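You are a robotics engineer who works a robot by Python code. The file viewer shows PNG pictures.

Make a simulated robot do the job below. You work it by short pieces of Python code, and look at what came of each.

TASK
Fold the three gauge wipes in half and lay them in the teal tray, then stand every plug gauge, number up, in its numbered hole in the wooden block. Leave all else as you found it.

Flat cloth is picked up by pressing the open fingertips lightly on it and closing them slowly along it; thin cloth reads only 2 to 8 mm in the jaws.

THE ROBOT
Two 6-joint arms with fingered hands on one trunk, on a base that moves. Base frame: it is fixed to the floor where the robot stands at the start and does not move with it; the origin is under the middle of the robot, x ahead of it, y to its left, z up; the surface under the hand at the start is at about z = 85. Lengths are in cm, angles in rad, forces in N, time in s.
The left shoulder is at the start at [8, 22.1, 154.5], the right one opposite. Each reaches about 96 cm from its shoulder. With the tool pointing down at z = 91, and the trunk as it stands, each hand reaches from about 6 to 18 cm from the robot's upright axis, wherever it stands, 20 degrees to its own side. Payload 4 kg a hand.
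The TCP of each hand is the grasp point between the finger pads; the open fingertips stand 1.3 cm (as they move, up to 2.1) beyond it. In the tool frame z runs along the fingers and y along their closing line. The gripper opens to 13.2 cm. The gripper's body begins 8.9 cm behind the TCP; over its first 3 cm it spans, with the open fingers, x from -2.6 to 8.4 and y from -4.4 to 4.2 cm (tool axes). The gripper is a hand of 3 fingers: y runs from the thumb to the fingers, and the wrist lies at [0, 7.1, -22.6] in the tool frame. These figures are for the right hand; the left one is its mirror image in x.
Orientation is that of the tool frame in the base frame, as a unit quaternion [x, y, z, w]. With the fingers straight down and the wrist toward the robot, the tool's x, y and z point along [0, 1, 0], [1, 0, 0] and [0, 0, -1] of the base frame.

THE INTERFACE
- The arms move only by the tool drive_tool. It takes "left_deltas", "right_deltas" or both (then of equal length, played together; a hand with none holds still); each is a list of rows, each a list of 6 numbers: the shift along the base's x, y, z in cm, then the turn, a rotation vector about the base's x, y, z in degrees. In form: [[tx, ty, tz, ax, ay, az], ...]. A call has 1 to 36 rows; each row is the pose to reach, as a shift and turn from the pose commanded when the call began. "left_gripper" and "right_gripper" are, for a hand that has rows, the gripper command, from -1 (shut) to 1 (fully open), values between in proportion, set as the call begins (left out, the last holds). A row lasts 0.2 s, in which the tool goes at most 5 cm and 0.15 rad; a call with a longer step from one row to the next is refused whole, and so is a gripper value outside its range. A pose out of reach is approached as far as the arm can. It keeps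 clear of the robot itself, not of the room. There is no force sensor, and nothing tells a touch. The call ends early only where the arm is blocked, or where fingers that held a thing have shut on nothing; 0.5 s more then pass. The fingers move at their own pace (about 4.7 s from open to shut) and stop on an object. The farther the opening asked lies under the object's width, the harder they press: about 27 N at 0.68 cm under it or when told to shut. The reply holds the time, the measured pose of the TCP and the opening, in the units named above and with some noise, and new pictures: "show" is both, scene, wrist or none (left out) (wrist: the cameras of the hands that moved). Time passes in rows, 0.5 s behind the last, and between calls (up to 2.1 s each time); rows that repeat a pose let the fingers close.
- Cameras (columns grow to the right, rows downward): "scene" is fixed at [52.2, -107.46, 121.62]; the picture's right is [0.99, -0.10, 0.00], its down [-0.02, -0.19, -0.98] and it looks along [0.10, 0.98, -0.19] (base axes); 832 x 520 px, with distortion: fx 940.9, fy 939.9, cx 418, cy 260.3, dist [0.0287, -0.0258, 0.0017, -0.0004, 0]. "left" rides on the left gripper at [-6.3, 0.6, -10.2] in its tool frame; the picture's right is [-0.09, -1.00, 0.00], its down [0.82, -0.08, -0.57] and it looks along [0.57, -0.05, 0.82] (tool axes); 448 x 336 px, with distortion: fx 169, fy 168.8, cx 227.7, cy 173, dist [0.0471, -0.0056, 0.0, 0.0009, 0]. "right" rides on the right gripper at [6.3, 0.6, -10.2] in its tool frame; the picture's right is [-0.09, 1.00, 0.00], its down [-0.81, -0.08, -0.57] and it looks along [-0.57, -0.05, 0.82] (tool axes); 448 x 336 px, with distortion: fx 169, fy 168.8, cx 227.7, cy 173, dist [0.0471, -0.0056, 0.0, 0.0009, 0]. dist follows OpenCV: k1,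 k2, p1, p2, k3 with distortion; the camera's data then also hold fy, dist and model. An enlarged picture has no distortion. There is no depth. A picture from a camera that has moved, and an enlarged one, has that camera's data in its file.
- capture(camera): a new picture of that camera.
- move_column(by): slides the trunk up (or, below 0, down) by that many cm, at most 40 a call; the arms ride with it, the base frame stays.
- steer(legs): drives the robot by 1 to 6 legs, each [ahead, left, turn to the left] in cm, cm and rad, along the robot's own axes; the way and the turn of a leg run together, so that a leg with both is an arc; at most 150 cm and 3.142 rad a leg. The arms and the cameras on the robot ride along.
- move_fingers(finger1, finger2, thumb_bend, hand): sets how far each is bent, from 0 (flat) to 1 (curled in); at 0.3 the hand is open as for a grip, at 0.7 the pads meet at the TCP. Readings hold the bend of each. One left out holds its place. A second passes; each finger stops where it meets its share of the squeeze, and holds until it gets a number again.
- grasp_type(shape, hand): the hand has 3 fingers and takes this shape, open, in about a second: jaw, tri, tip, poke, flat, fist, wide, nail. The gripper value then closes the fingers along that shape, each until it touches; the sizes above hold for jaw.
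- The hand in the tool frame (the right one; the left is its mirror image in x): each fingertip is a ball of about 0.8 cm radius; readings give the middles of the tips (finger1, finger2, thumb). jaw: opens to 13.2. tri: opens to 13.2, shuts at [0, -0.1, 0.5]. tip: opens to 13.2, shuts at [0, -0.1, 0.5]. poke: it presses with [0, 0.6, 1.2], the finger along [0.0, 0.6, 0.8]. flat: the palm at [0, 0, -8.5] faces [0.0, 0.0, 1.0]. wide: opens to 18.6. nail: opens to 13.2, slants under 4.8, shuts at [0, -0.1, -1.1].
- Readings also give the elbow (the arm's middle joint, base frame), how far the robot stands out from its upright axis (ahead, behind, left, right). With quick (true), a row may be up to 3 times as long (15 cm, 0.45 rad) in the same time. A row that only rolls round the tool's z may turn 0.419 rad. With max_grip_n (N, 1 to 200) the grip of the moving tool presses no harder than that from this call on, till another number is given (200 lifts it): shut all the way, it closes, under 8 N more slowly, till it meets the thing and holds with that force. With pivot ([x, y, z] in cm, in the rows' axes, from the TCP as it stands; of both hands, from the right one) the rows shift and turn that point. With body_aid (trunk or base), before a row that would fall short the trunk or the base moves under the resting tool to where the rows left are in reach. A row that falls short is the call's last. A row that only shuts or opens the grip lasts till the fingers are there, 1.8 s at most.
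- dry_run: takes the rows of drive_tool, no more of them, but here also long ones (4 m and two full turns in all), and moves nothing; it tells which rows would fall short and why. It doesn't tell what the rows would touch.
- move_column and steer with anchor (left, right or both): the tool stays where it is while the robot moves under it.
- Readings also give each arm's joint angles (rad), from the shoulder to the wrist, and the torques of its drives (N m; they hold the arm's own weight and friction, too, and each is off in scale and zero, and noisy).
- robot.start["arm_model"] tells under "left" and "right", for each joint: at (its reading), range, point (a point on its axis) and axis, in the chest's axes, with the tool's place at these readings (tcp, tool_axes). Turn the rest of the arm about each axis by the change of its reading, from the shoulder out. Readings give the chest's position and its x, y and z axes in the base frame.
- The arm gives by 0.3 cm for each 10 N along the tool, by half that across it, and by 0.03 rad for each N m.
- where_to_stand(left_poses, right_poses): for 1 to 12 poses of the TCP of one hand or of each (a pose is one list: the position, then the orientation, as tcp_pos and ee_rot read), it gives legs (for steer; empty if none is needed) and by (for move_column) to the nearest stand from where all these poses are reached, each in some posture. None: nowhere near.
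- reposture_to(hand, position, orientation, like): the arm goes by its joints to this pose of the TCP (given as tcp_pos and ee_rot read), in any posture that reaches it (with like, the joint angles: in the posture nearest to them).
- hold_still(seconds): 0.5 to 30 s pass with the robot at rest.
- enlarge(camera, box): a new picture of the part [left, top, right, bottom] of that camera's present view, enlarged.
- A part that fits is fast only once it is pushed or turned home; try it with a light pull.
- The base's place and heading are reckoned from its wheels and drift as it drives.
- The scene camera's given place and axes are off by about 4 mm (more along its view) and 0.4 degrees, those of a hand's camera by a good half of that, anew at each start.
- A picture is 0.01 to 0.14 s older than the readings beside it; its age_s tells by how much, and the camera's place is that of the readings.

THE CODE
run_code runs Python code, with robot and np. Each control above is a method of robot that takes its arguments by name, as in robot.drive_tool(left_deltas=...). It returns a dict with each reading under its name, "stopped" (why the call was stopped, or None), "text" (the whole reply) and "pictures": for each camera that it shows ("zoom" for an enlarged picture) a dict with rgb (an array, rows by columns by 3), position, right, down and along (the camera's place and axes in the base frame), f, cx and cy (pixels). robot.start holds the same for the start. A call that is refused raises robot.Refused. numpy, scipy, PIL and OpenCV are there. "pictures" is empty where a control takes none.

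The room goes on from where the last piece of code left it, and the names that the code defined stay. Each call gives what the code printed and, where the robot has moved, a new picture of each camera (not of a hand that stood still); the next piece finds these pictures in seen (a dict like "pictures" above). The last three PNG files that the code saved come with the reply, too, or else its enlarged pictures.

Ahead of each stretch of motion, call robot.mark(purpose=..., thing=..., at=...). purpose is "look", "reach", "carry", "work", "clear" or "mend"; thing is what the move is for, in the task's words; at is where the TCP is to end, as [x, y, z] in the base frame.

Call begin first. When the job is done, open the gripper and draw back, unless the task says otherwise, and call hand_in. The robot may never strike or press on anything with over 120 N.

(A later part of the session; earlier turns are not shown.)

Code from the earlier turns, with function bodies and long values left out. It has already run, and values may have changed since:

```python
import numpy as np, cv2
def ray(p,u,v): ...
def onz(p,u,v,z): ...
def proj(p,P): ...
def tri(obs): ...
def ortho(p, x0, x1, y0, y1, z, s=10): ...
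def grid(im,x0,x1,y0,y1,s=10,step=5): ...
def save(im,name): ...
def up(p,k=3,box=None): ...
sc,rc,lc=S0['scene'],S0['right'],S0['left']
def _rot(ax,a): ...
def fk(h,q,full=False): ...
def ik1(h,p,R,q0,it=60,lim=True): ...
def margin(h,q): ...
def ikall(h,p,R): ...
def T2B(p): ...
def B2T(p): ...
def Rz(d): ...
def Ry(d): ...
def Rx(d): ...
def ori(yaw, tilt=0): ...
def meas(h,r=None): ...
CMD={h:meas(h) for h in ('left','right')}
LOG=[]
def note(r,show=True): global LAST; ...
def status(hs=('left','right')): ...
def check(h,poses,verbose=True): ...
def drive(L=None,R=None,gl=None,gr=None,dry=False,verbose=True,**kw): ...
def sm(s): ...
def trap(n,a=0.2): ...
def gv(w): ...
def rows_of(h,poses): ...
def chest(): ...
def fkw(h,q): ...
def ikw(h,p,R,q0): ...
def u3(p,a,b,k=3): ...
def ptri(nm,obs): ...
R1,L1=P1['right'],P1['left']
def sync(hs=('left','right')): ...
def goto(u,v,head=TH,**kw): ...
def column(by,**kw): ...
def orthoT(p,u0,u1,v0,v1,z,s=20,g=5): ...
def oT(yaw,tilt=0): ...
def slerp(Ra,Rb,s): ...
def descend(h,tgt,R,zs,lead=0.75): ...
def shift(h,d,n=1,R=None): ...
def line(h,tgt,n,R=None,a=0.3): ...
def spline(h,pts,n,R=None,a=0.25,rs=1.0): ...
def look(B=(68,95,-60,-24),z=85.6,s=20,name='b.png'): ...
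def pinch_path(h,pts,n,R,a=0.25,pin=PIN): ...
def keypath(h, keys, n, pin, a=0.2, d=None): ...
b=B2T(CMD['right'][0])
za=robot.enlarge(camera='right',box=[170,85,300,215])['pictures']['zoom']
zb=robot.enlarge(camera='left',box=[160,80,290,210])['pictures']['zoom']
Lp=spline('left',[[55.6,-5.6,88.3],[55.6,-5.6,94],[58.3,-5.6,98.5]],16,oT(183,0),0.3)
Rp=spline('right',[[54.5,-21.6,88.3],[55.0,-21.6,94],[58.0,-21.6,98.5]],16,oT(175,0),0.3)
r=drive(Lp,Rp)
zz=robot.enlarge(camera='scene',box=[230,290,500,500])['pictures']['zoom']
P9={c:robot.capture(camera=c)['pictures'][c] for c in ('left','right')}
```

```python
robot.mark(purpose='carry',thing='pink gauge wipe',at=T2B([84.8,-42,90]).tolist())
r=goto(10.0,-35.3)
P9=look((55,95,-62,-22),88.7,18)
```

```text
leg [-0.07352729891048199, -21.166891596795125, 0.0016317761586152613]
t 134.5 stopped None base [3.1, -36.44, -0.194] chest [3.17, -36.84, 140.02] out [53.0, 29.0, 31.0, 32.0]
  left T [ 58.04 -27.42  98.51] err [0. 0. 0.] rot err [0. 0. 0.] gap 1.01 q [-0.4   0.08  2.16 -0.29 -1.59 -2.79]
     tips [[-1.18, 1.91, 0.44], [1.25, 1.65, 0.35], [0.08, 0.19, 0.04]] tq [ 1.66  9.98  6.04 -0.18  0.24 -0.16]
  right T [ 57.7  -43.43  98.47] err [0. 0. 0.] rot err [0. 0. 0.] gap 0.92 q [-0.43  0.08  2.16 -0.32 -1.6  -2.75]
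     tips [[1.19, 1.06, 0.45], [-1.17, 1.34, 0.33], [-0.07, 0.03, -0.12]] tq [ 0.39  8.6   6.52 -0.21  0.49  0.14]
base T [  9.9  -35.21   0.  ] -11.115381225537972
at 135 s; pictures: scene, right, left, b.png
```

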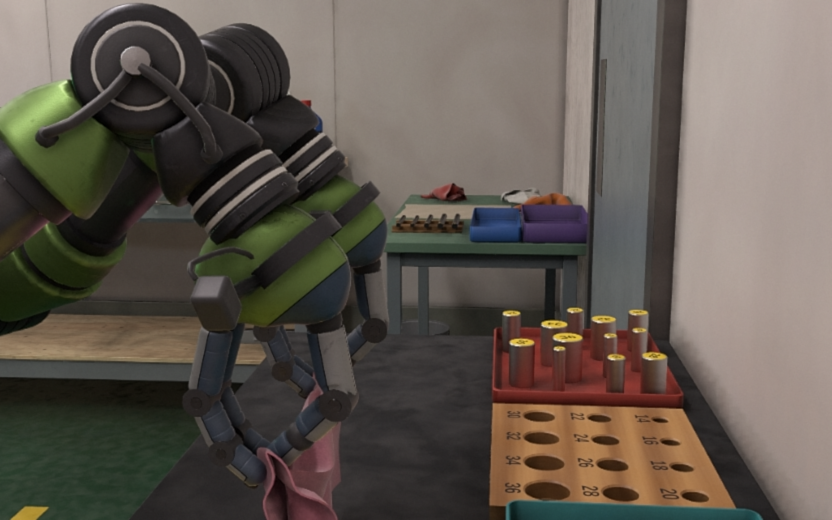

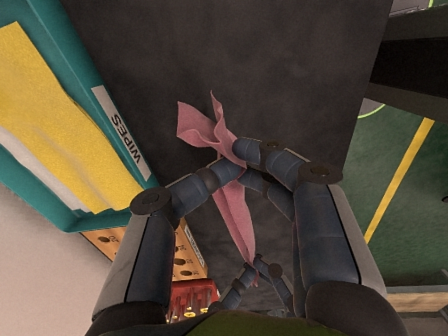

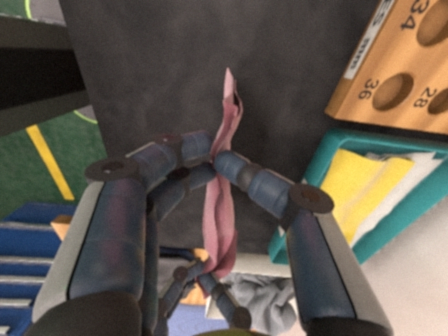

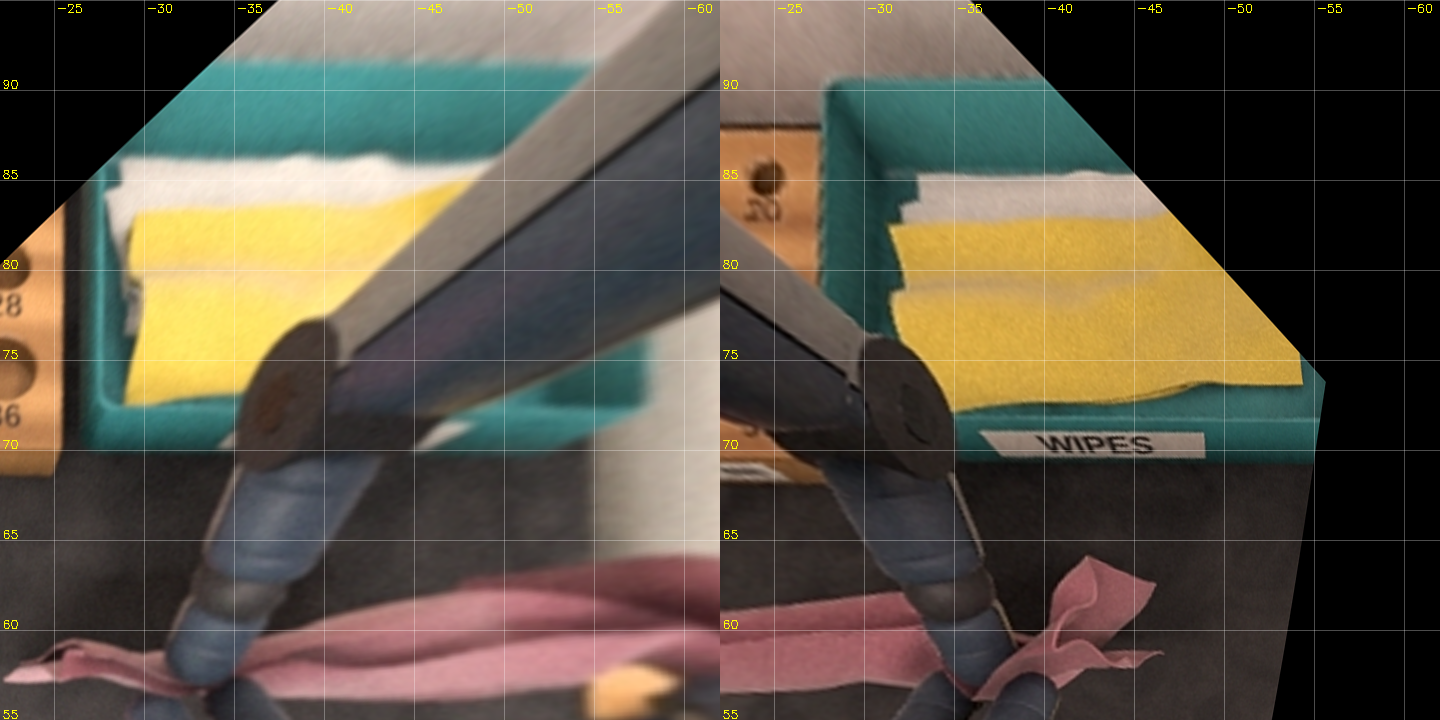

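```python
pth=[(68.5,95.2),(72.5,93.8),(76,92.2),(79.5,90.9),(82.5,90.2),(85.3,89.9)]
Lp=spline('left',[[61,-33.0,97.2],[65,-34.3,96.1]]+[[u+0.2,-34.3,z] for u,z in pth],27,oT(183,0),0.2,0.3)
Rp=spline('right',[[60.7,-49.0,97.2],[64.7,-50.3,96.1]]+[[u,-50.3,z] for u,z in pth],27,oT(165,0),0.2,0.3)
print([round(float(np.linalg.norm(a[0]-b[0])),1) for a,b in zip(Lp,Rp)])
r=drive(Lp,Rp,dry=True)
if 'every row is in reach' in r['text']:
    r=drive(Lp,Rp)
    P9=look(z=86.7)
    save(np.hstack([up(P9['left'],3,(80,30,320,316)),up(P9['right'],3,(140,30,380,316))]),'a.png')
```

```text
[16.0, 16.0, 16.0, 16.0, 16.0, 16.0, 16.0, 16.0, 16.0, 16.0, 16.0, 16.0, 16.0, 16.0, 16.0, 16.0, 16.0, 16.0, 16.0, 16.0, 16.0, 16.0, 16.0, 16.0, 16.0, 16.0, 16.0]
left n 27 ikerr 0.0001 margin 0.24 dq 0.10 step 1.60 ang 0.001 qend [-0.33  0.84  0.68 -0.32 -0.89 -2.63]
right n 27 ikerr 0.0001 margin 0.23 dq 0.09 step 1.60 ang 0.039 qend [-0.15  0.71  0.92 -0.31 -1.   -2.65]
every row is in reach
left fingertips at the last pose, as now bent (base frame): [[75.8, -48.2, 89.5], [75.8, -50.7, 89.5], [77.3, -49.7, 89.9]]
right fingertips at the last pose, as now bent (base frame): [[72.8, -66.0, 89.5], [73.7, -63.7, 89.6], [74.3, -65.4, 90.0]]
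t 140.8 stopped None base [3.1, -36.42, -0.194] chest [3.45, -36.79, 140.01] out [81.0, 29.0, 31.0, 30.0]
  left T [ 85.51 -34.24  89.8 ] err [ 0.01  0.06 -0.1 ] rot err [-0.02  0.16 -0.02] gap 1.01 q [-0.33  0.81  0.76 -0.31 -0.93 -2.65]
     tips [[-1.18, 1.91, 0.44], [1.25, 1.65, 0.35], [0.08, 0.19, 0.04]] tq [ 2.62 23.8   7.   -0.04  0.34 -0.17]
  right T [ 85.35 -50.23  89.85] err [ 0.05  0.07 -0.05] rot err [-0.32  0.01 -0.04] gap 0.92 q [-0.16  0.69  0.97 -0.32 -1.02 -2.65]
     tips [[1.19, 1.06, 0.45], [-1.17, 1.34, 0.33], [-0.07, 0.03, -0.12]] tq [-0.62 19.73  8.52 -0.26  0.35  0.04]
at 141 s; pictures: scene, right, left, b.png, a.png
```

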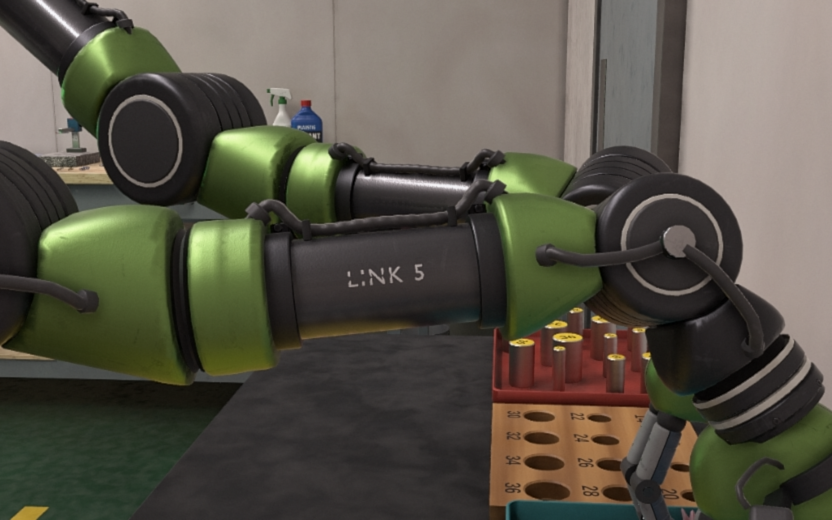

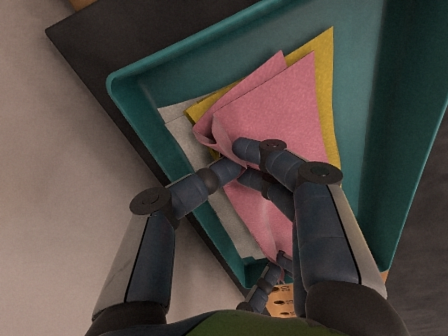

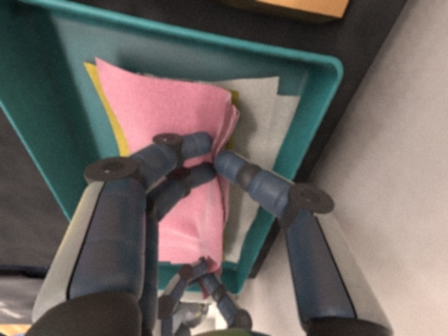

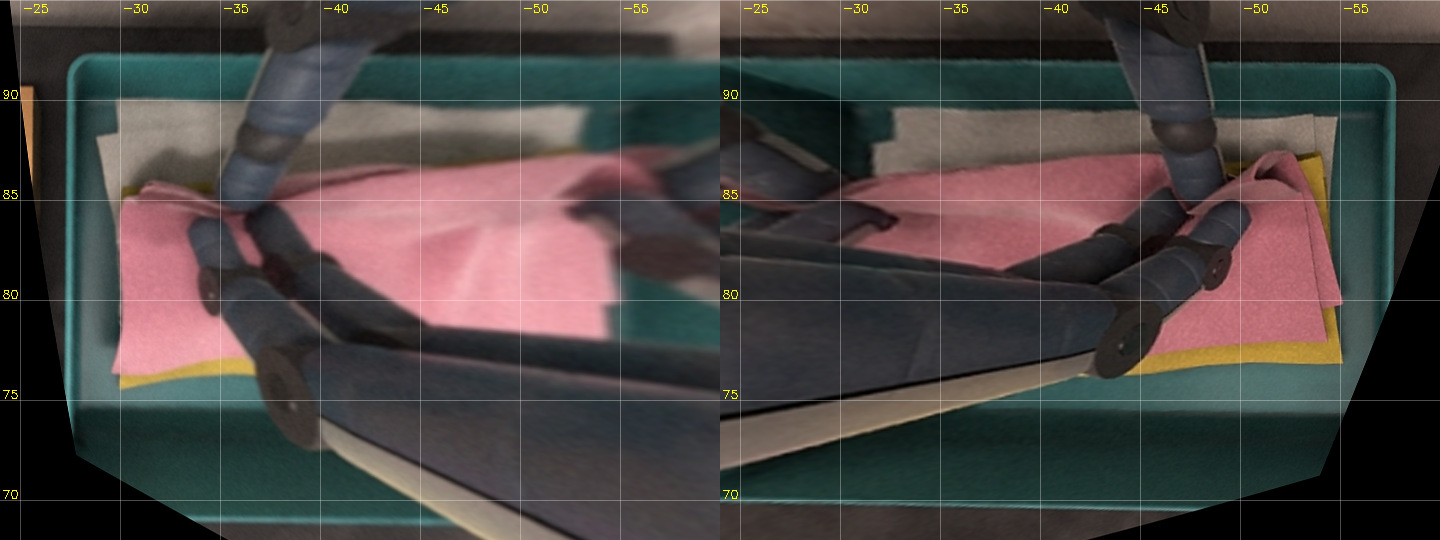

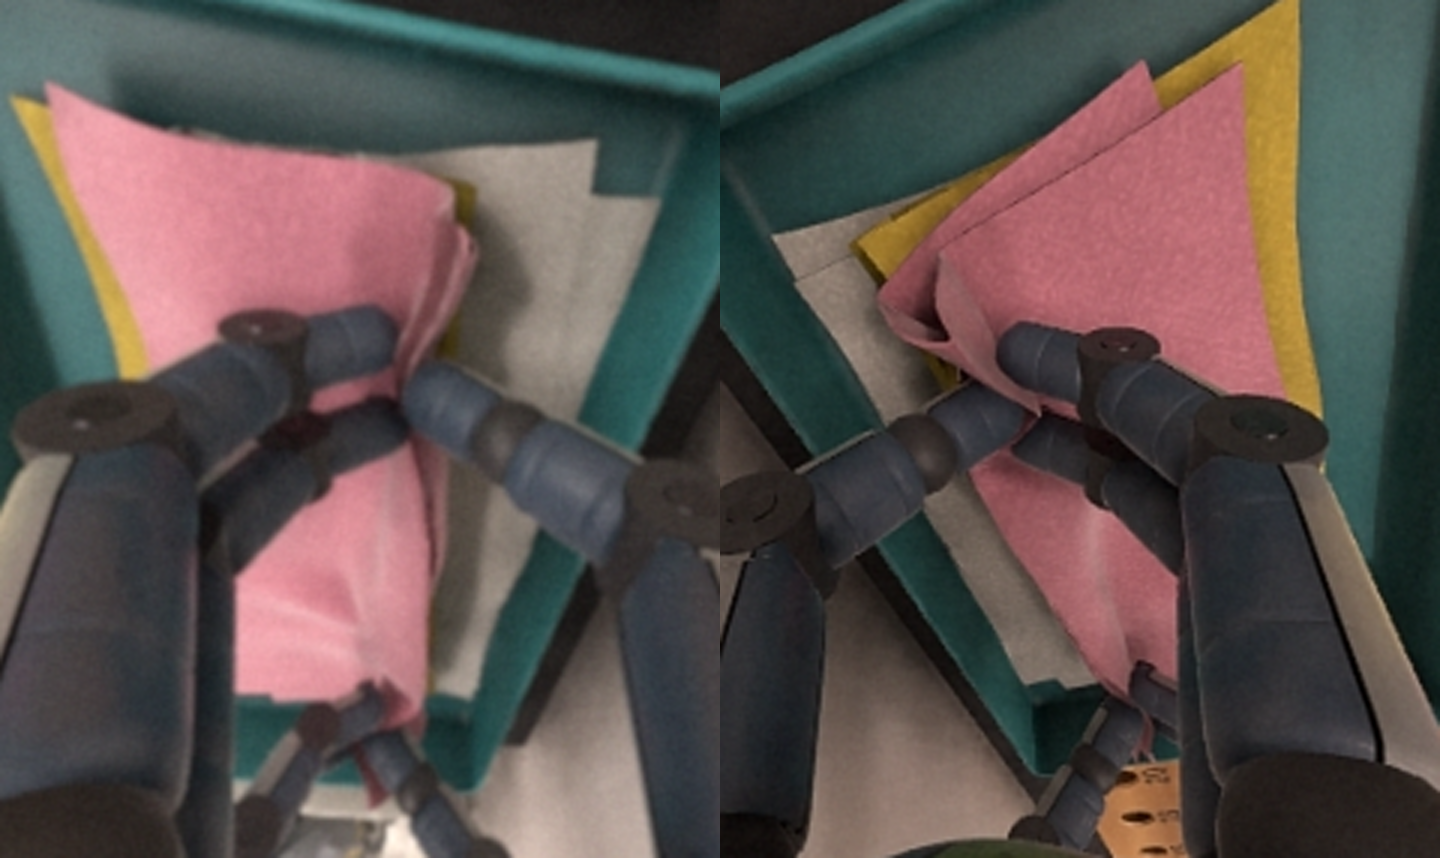

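```python
robot.mark(purpose='clear',thing='pink gauge wipe',at=T2B([86.5,-42,90.5]).tolist())
Lp=shift('left',[0.9,0,0.6],6);Rp=shift('right',[1.2,0,0.6],6)
r=drive(Lp,Rp,gl=gv(4.2),gr=gv(4.2))
P9=look(z=87)
save(np.hstack([up(P9['left'],3,(60,30,300,316)),up(P9['right'],3,(140,10,380,296))]),'a.png')
```

```text
t 143.0 stopped None base [3.1, -36.42, -0.194] chest [3.47, -36.8, 140.01] out [84.0, 29.0, 31.0, 30.0]
  left T [ 86.36 -34.19  90.45] err [-0.04  0.11 -0.05] rot err [-0.02  0.16 -0.02] gap 4.23 q [-0.33  0.84  0.71 -0.31 -0.91 -2.65]
     tips [[-1.23, 2.93, 0.46], [1.11, 2.89, 0.49], [-0.02, -2.99, 0.3]] tq [ 1.13 23.6   7.14  0.01  0.22 -0.27]
  right T [ 86.58 -50.21  90.43] err [ 0.08  0.09 -0.07] rot err [-0.32  0.01 -0.14] gap 4.21 q [-0.15  0.73  0.9  -0.32 -1.   -2.65]
     tips [[1.24, 2.91, 0.46], [-1.22, 2.86, 0.47], [-0.02, -2.96, 0.44]] tq [-0.66 20.74  8.4  -0.27  0.48  0.02]
at 143 s; pictures: scene, right, left, b.png, a.png
```

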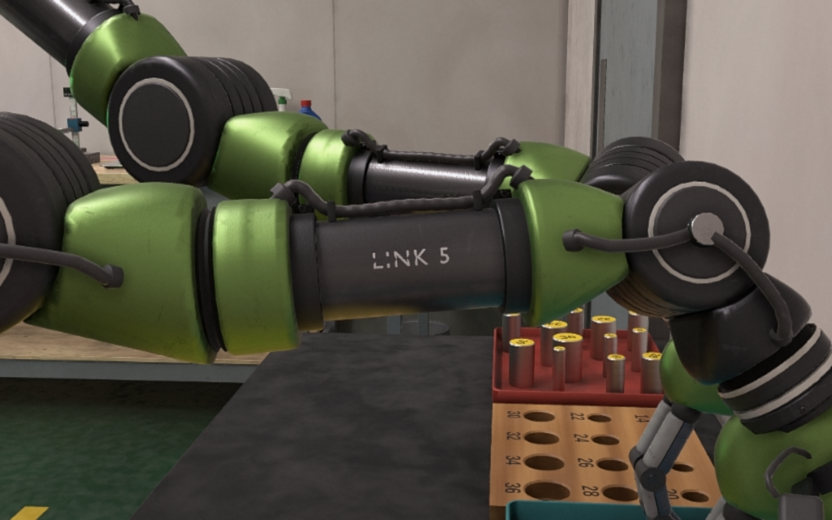

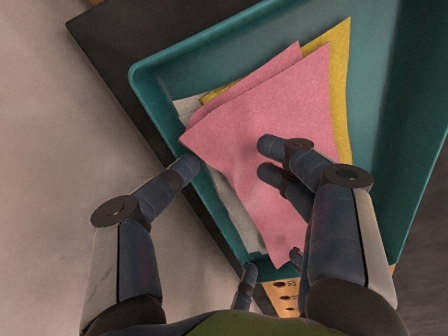

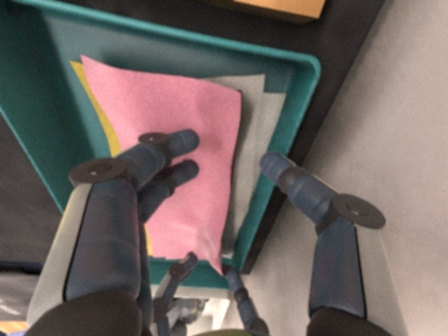

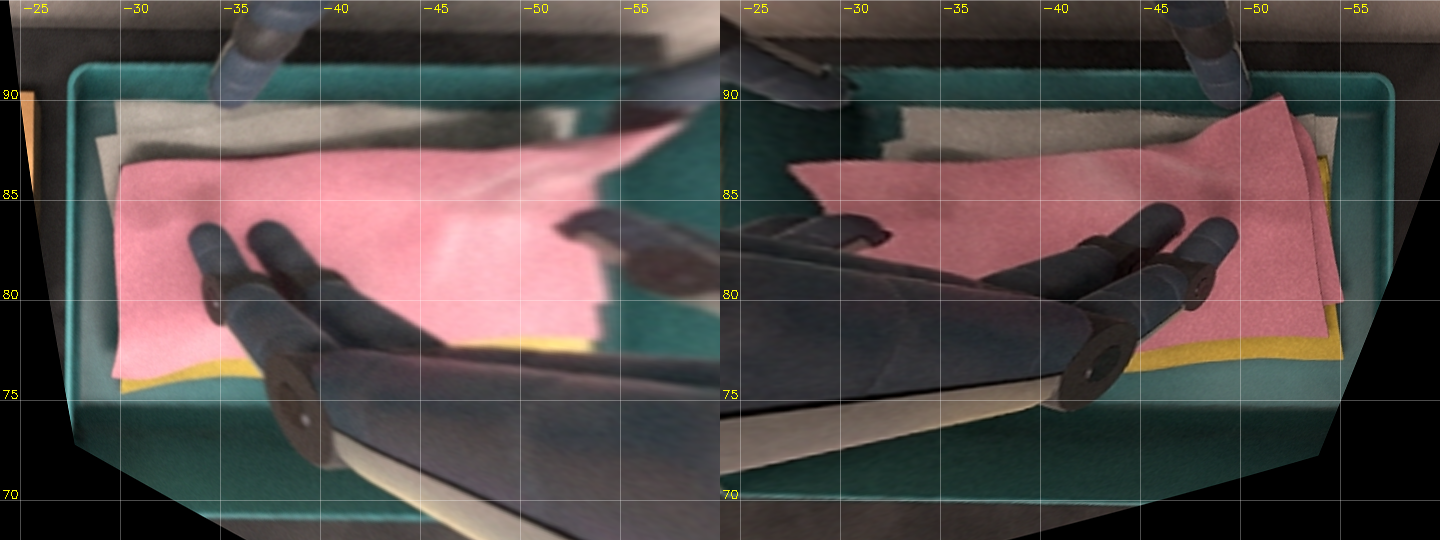

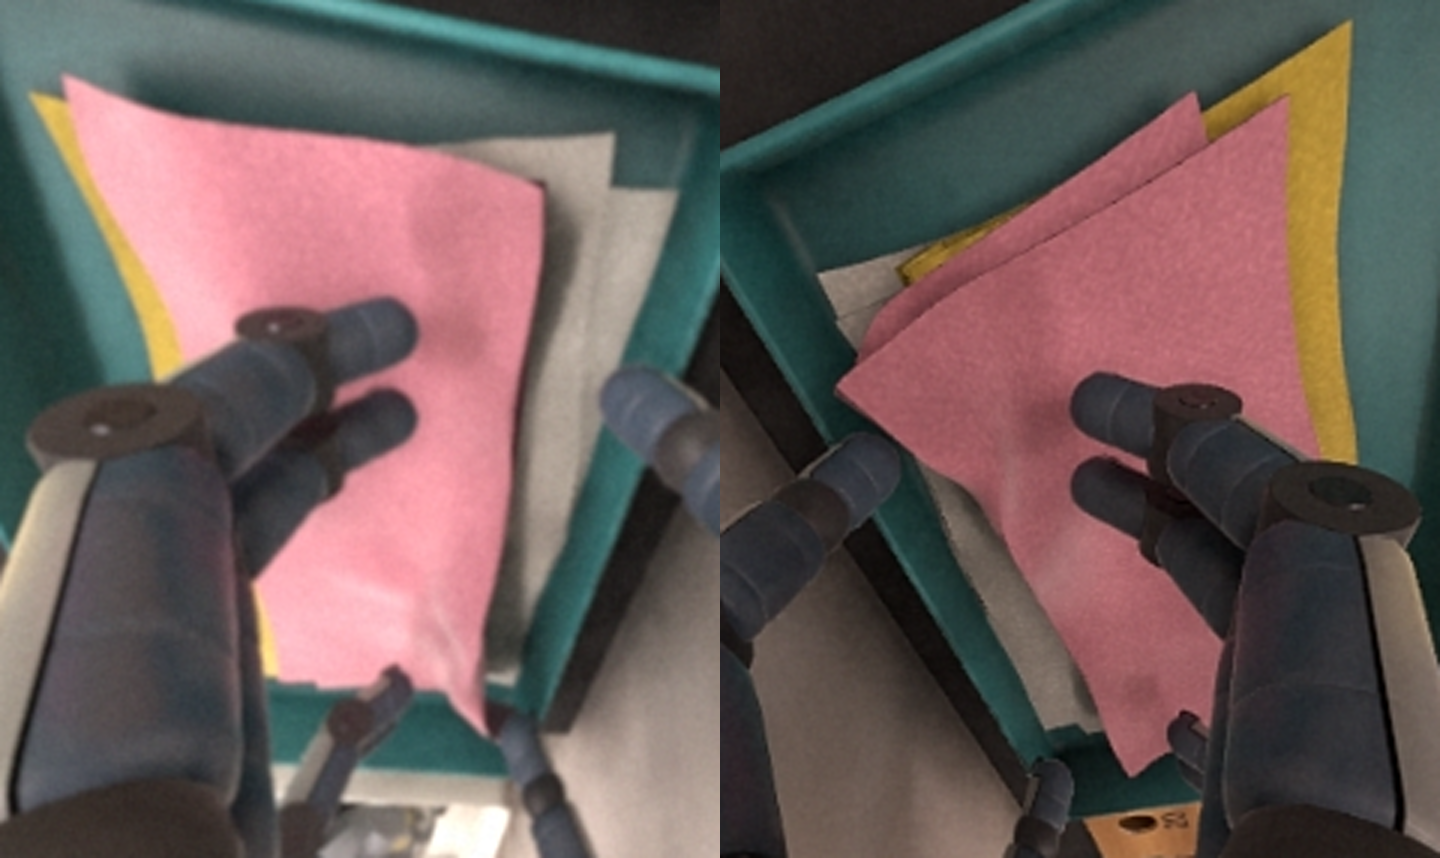

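```python
a=B2T(CMD['left'][0]);b=B2T(CMD['right'][0])
Lp=spline('left',[a+[0.1,0,2.5],a+[-2,1.5,6],a+[-6,4,9]],10,oT(185,0),0.3)
Rp=spline('right',[b+[0.2,0,2.5],b+[-2,-0.5,6],b+[-6,-1,9]],10,oT(168,0),0.3)
robot.mark(purpose='clear',thing='pink gauge wipe',at=T2B([80.5,-41,99.5]).tolist())
r=drive(Lp,Rp,dry=True)
if 'every row is in reach' in r['text']:
    r=drive(Lp,Rp)
    P9=look(z=87)
    za=robot.enlarge(camera='right',box=[120,40,340,270])['pictures']['zoom']
    zb=robot.enlarge(camera='left',box=[140,70,340,270])['pictures']['zoom']
    save(np.hstack([up(zb,1.6),up(za,1.6)]),'a.png')
```

```text
left n 10 ikerr 0.0001 margin 0.23 dq 0.13 step 1.94 ang 0.007 qend [-0.3   0.63  1.34 -0.26 -1.32 -2.77]
right n 10 ikerr 0.0000 margin 0.18 dq 0.11 step 1.80 ang 0.011 qend [-0.14  0.59  1.42 -0.23 -1.35 -2.82]
every row is in reach
left fingertips at the last pose, as now bent (base frame): [[70.5, -43.3, 99.0], [70.3, -45.7, 99.0], [76.3, -45.1, 99.1]]
right fingertips at the last pose, as now bent (base frame): [[66.3, -65.4, 99.0], [67.2, -63.2, 99.0], [72.2, -66.6, 99.1]]
t 145.7 stopped None base [3.1, -36.42, -0.194] chest [3.41, -36.77, 140.01] out [78.0, 29.0, 31.0, 30.0]
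  left T [ 80.32 -30.22  99.48] err [-0.08  0.08 -0.02] rot err [-0.16 -0.02 -0.15] gap 4.23 q [-0.3   0.62  1.37 -0.25 -1.34 -2.77]
     tips [[-1.23, 2.93, 0.46], [1.11, 2.89, 0.49], [-0.02, -2.99, 0.3]] tq [ 1.55 21.37  6.46 -0.12  0.28 -0.17]
  right T [ 80.51 -51.18  99.43] err [ 0.01  0.12 -0.07] rot err [-0.24 -0.08 -0.25] gap 4.21 q [-0.15  0.58  1.45 -0.24 -1.36 -2.82]
     tips [[1.24, 2.91, 0.46], [-1.22, 2.86, 0.47], [-0.02, -2.96, 0.44]] tq [-0.79 18.11  7.13 -0.26  0.48  0.05]
at 146 s; pictures: scene, right, left, b.png, a.png
```

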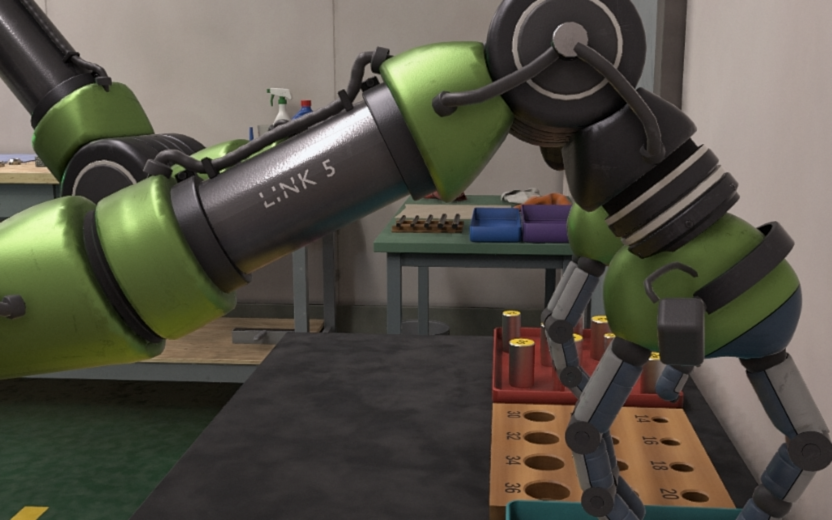

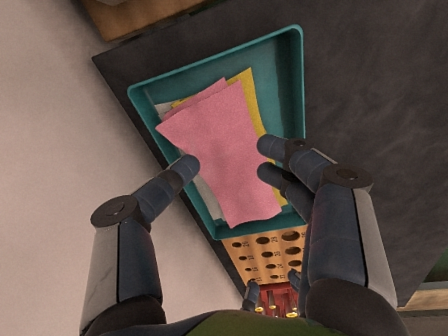

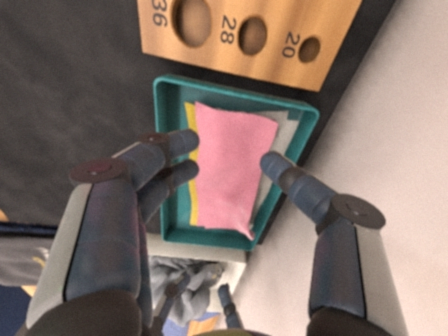

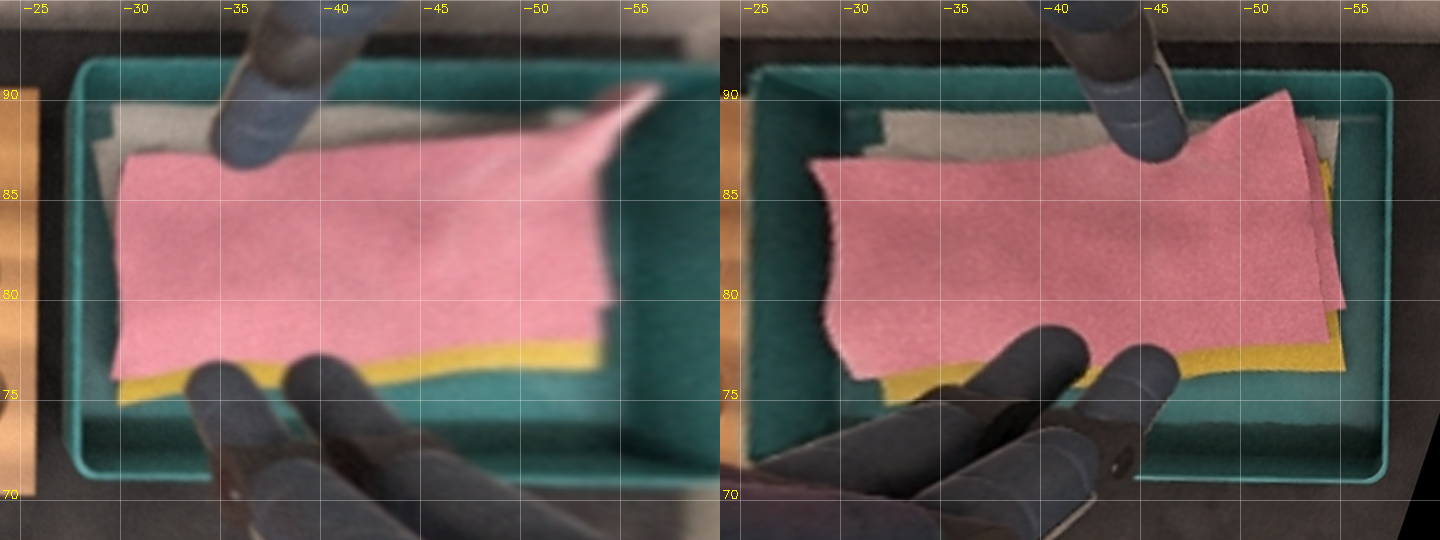

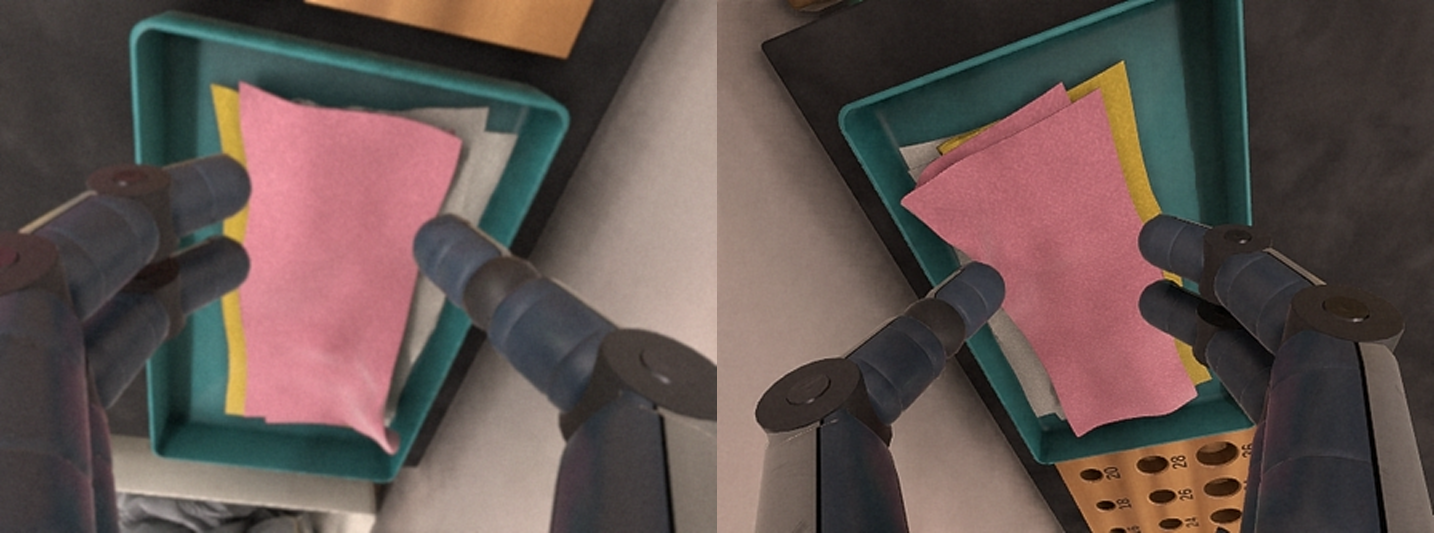

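```python
ptri('pink far right',[u3(zb,391,453,1.6),u3(za,902-717,203,1.6)])
ptri('pink far left',[u3(zb,461,139,1.6),u3(za,1079-717,436,1.6)])
ptri('pink near left',[u3(zb,240,83,1.6),u3(za,1197-717,395,1.6)])
ptri('pink near right',[u3(zb,243,415,1.6),u3(za,1101-717,90,1.6)])
ptri('yellow near right',[u3(zb,226,414,1.6),u3(za,1124-717,62,1.6)])
ptri('rim far right',[u3(zb,398,481,1.6),u3(za,843-717,110,1.6)])
zc=robot.enlarge(camera='left',box=[215,205,275,255])['pictures']['zoom']
zd=robot.enlarge(camera='right',box=[140,80,220,150])['pictures']['zoom']
save(np.hstack([up(zc,1.6),up(zd,1.6)]),'a.png')
```

```text
pink far right B [ 77.58 -68.58  89.74] T [ 89.11 -52.75  89.74] [0.09, 0.09]
pink far left B [ 79.34 -45.69  88.23] T [ 86.52 -29.94  88.23] [0.2, 0.2]
pink near left B [ 69.   -43.57  86.25] T [ 75.97 -29.8   86.25] [0.02, 0.02]
pink near right B [ 66.29 -67.99  86.78] T [ 77.9  -54.29  86.78] [0.1, 0.1]
yellow near right B [ 64.76 -68.5   86.28] T [ 76.5  -55.08  86.28] [0.13, 0.13]
rim far right B [ 78.09 -73.41  88.78] T [ 90.51 -57.4   88.78] [0.65, 0.65]
at 146 s; pictures: a.png
```

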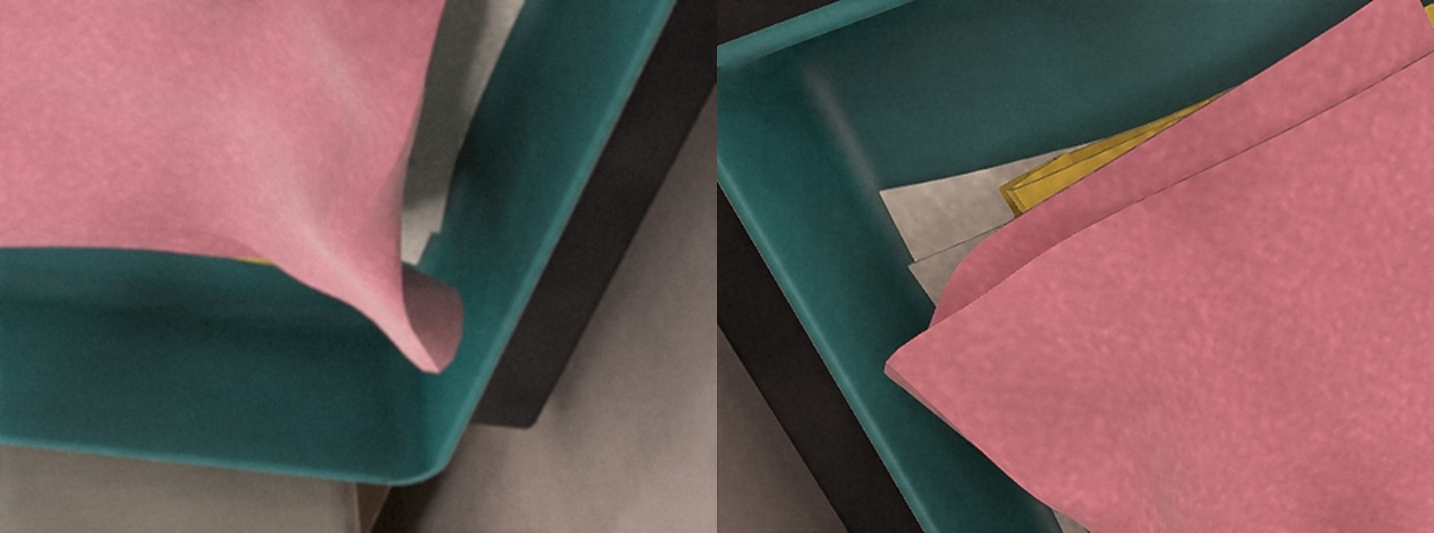

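```python
import glob
print(sorted(glob.glob('pics/*'))[:12])
zg=robot.enlarge(camera='scene',box=[480,290,700,420])['pictures']['zoom']
Z0=LOG and None
# start zoom coordinates of the label centres (picture 002)
sz={24:(120,101),22:(359,89),26:(598,96),34:(280,142),32:(467,122),18:(603,163),16:(493,184),36:(332,191),30:(159,210),14:(301,234),20:(515,267),28:(659,261)}
r1={28:(20,342),20:(95,337),14:(231,395),30:(314,434),36:(240,460),16:(163,468),18:(123,497),34:(290,530),32:(213,555),26:(168,589),22:(280,599)}
l1={24:(1188,266),34:(1189,381),30:(1032,482),36:(1130,468),14:(1063,521),16:(1211,470),18:(1299,450),20:(1105,567),28:(1161,571)}
G0={}
for k in sorted(sz):
    obs=[(zg,*sz[k])]
    if k in r1: obs.append(u3(R1,*r1[k]))
    if k in l1: obs.append(u3(L1,*l1[k]))
    G0[k]=B2T(ptri(str(k),obs))
B=(68,95,-28,36)
save(orthoT(rc,68,95,-28,2,87.4,30),'a.png')
im=np.full((27*30,34*30,3),255,np.uint8)
for k,p in G0.items():
    c=(int((36-p[1])*30),int((95-p[0])*30)); cv2.circle(im,c,int(k*1.5),(0,0,0),2); cv2.putText(im,str(k),(c[0]-12,c[1]+5),0,0.6,(255,0,0),2)
cv2.rectangle(im,(int((36-31.5)*30),int((95-91.5)*30)),(int((36-5)*30),int((95-71.5)*30)),(200,0,0),2)
save(im,'b.png')
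```

```text
['pics/000_left.json', 'pics/000_left.png', 'pics/000_right.json', 'pics/000_right.png', 'pics/000_scene.json', 'pics/000_scene.png', 'pics/001_left.json', 'pics/001_left.png', 'pics/001_right.json', 'pics/001_right.png', 'pics/001_scene.json', 'pics/001_scene.png']
14 B [79.16 -4.74 90.39] T [78.64 10.25 90.39] [0.05, 0.29, 0.24]
16 B [86.74  0.11 90.34] T [85.17 16.43 90.34] [0.11, 0.28, 0.21]
18 B [91.01  2.08 90.38] T [89.   19.17 90.38] [0.1, 0.3, 0.22]
20 B [84.63 -8.71 90.38] T [84.76  7.38 90.38] [0.05, 0.24, 0.19]
22 B [85.57 12.58 90.34] T [81.67 28.46 90.34] [0.17, 0.17]
24 B [77.03 12.11 90.42] T [73.37 26.4  90.42] [0.07, 0.07]
26 B [93.63 10.62 90.34] T [89.96 28.06 90.34] [0.19, 0.19]
28 B [89.02 -8.7  90.39] T [89.07  8.21 90.39] [0.09, 0.25, 0.16]
30 B [75.39 -1.72 90.39] T [74.37 12.5  90.39] [0.06, 0.27, 0.21]
32 B [87.98  7.54 90.39] T [84.99 23.96 90.39] [0.16, 0.16]
34 B [81.2   5.97 90.33] T [78.63 21.14 90.33] [0.09, 0.29, 0.23]
36 B [81.36 -0.13 90.35] T [79.93 15.18 90.35] [0.09, 0.29, 0.22]
at 146 s; pictures: a.png, b.png
```

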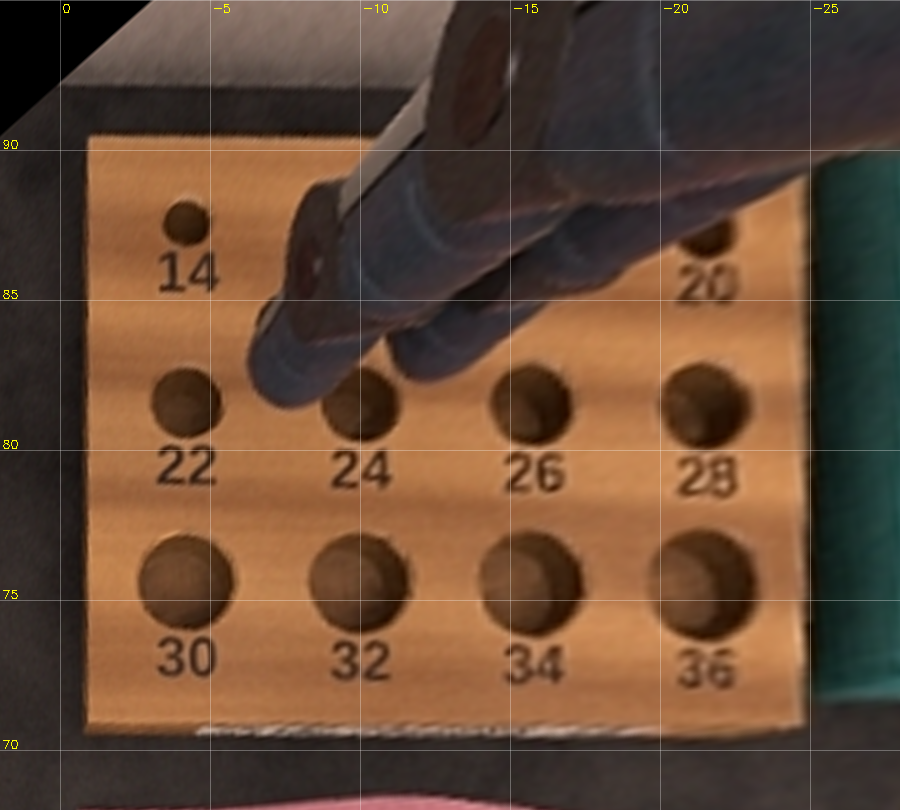

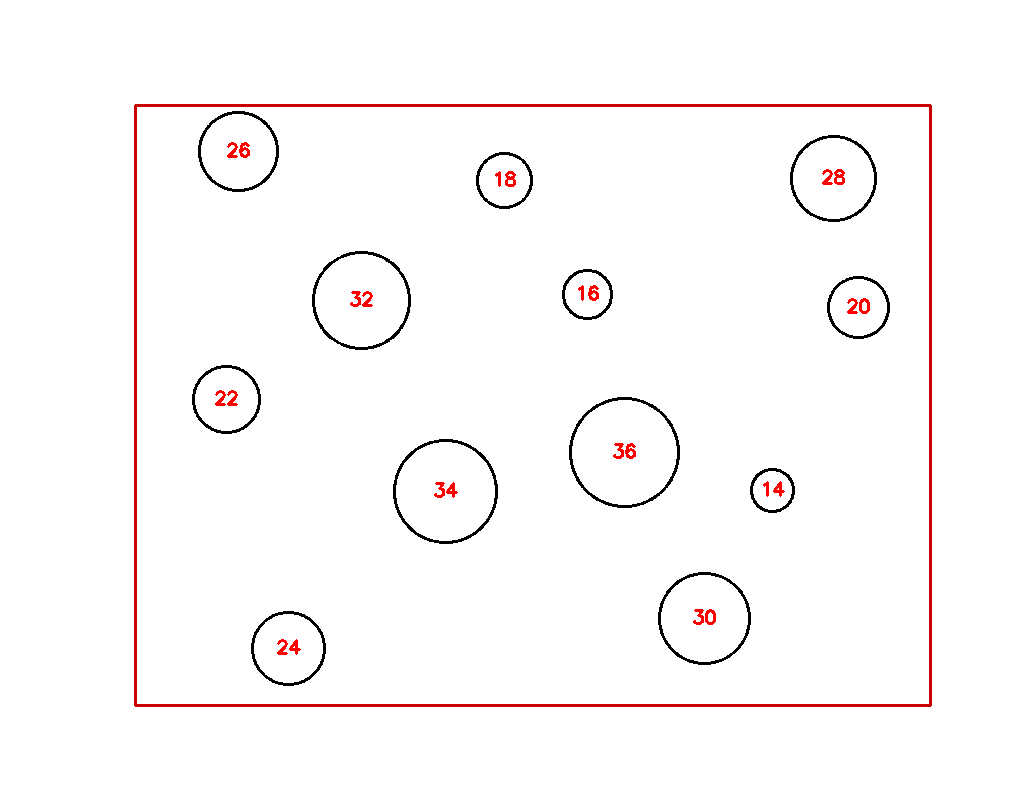

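```python
import itertools
H0={}
for i,row in enumerate([(14,16,18,20),(22,24,26,28),(30,32,34,36)]):
    for j,k in enumerate(row): H0[k]=np.array([87.55-5.97*i,-4.2-5.75*j,87.4])
ZT=90.37; DEP=1.2
def oG(yaw,lean=0):
    # table axes; lean turns about the closing line, wrist toward the camera's side
    R=ori(yaw,0); return R@_rot([0,1,0],np.radians(-lean))
def yc(k):
    r=k/20+0.8; return (r-np.sqrt(r*r-1.44)-0.1)/2
def spheres(gap):
    y=gap/2+0.8; S=[]
    for x in (-1.2,1.2):
        a=np.array([x,y-0.05,0.5]);b=a+[0,1.58,-1.58];c=a+[0,2.4,-4.9]
        S+=[[*(a+(b-a)*t),0.83] for t in (0,.33,.66)]+[[*b,0.95],[*((b+c)/2),0.85],[*c,1.05],[*(a+[0,0.45,0.55]),0.4]]
    a=np.array([0,-y-0.05,0.4]);b=a+[0,-1.3,-1.85];c=a+[0,-3.0,-4.3]
    S+=[[*(a+(b-a)*t),0.85] for t in (0,.33,.66)]+[[*b,0.95],[*((b+c)/2),0.9],[*c,1.15],[*(a+[0,-0.5,0.5]),0.4]]
    return np.array(S)
BODY=np.array([[0,1.5,-11.5,3],[0,-1.5,-11.5,3],[0,0.3,-13.8,4.4],[0,3.3,-18,3.9],[0,7.1,-22.6,6.3],[6.8,0.6,-10.7,2.2]])
def tcp_for(k,c,R):
    return np.array([c[0],c[1],ZT-DEP])-R@np.array([0,yc(k),0.45])
def clr(k,c,yaw,lean,gap,other,kk):
    R=oG(yaw,lean); p=tcp_for(k,c,R); S=spheres(gap); P=S[:,:3]@R.T+p
    dr=np.hypot(P[:,0]-other[0],P[:,1]-other[1])-kk/20; dz=P[:,2]-ZT
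    d=np.where((dr>0)&(dz>0),np.hypot(dr,dz),np.maximum(dr,dz))-S[:,3]
    return d.min()
def wallc(k,c,yaw,lean,gap):
    R=oG(yaw,lean); p=tcp_for(k,c,R); S=np.r_[spheres(gap),BODY]; P=S[:,:3]@R.T+p
    return (94.6-P[:,0]-S[:,3]).min()
print(oG(120,10)@[0,7.1,-22.6],oG(120,0)@[0,7.1,-22.6])
KS=sorted(G0); YW=np.arange(100,181,5); LEAN={k:0 for k in KS}; LEAN.update({26:12,28:7,18:7})
CP={k:np.array([[clr(k,G0[k],y,LEAN[k],k/10+0.9,G0[o],o) if o!=k else 9 for o in KS] for y in YW]) for k in KS}
CH={k:np.array([[clr(k,H0[k],y,LEAN[k],k/10+0.7,H0[o],o) if o!=k else 9 for o in KS] for y in YW]) for k in KS}
WP={k:np.array([wallc(k,G0[k],y,LEAN[k],k/10+0.9) for y in YW]) for k in KS}
WH={k:np.array([wallc(k,H0[k],y,LEAN[k],k/10+0.7) for y in YW]) for k in KS}
for k in (26,28,18): print(k,WP[k])
print(WH[14],WH[20])
def best(C,W,mask):
    c=np.minimum(C[:,mask].min(1) if mask.any() else 9,W-0.6)
    s=np.minimum(c,1.3)-0.004*np.abs(YW-135); i=s.argmax(); return s[i],YW[i],c[i]
beam={0:(0,[])}
for step in range(12):
    nb={}
    for m,(sc_,seq) in beam.items():
        done=np.array([(m>>i)&1 for i in range(12)],bool)
        for i,k in enumerate(KS):
            if done[i]: continue
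            a=best(CP[k],WP[k],~done); b=best(CH[k],WH[k],done)
            cost=sc_+np.exp(-3*a[0])+np.exp(-3*b[0])
            m2=m|(1<<i)
            if m2 not in nb or nb[m2][0]>cost: nb[m2]=(cost,seq+[(k,int(a[1]),round(a[2],2),int(b[1]),round(b[2],2))])
    beam=nb
PLAN=beam[4095][1]
for x in PLAN: print(x)
```

```text
[-6.95  4.19 22.26] [-3.55  6.15 22.6 ]
26 [ 3.06  2.88  2.38  1.89  1.41  0.94  0.5   0.08 -0.32 -0.69 -1.02 -1.32 -1.59 -1.81 -2.   -2.14 -2.24]
28 [ 2.87  2.86  2.82  2.4   1.93  1.48  1.04  0.64  0.26 -0.09 -0.4  -0.67 -0.91 -1.11 -1.26 -1.38 -1.44]
18 [ 2.93  2.91  2.87  2.65  2.21  1.79  1.39  1.01  0.66  0.34  0.04 -0.21 -0.44 -0.62 -0.77 -0.88 -0.94]
[1.94 2.52 2.67 2.67 2.68 2.68 2.59 2.26 1.95 1.68 1.44 1.23 1.06 0.93 0.83 0.77 0.75] [1.95 2.54 2.69 2.7  2.71 2.72 2.44 2.1  1.78 1.49 1.24 1.02 0.85 0.7  0.6  0.54 0.52]
(20, 135, np.float64(1.34), 135, np.float64(1.5))
(28, 120, np.float64(1.33), 135, np.float64(2.57))
(26, 115, np.float64(1.29), 135, np.float64(1.42))
(24, 115, np.float64(1.41), 135, np.float64(1.91))
(22, 170, np.float64(1.41), 135, np.float64(2.01))
(30, 115, np.float64(1.37), 135, np.float64(1.97))
(36, 160, np.float64(1.32), 135, np.float64(1.96))
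(34, 135, np.float64(2.02), 135, np.float64(1.42))
(32, 160, np.float64(1.56), 145, np.float64(1.19))
(18, 120, np.float64(1.61), 125, np.float64(1.27))
(16, 135, np.float64(3.92), 130, np.float64(1.3))
(14, 135, np.float64(9.0), 130, np.float64(1.42))
at 146 s; pictures: none, as the robot has not moved
```

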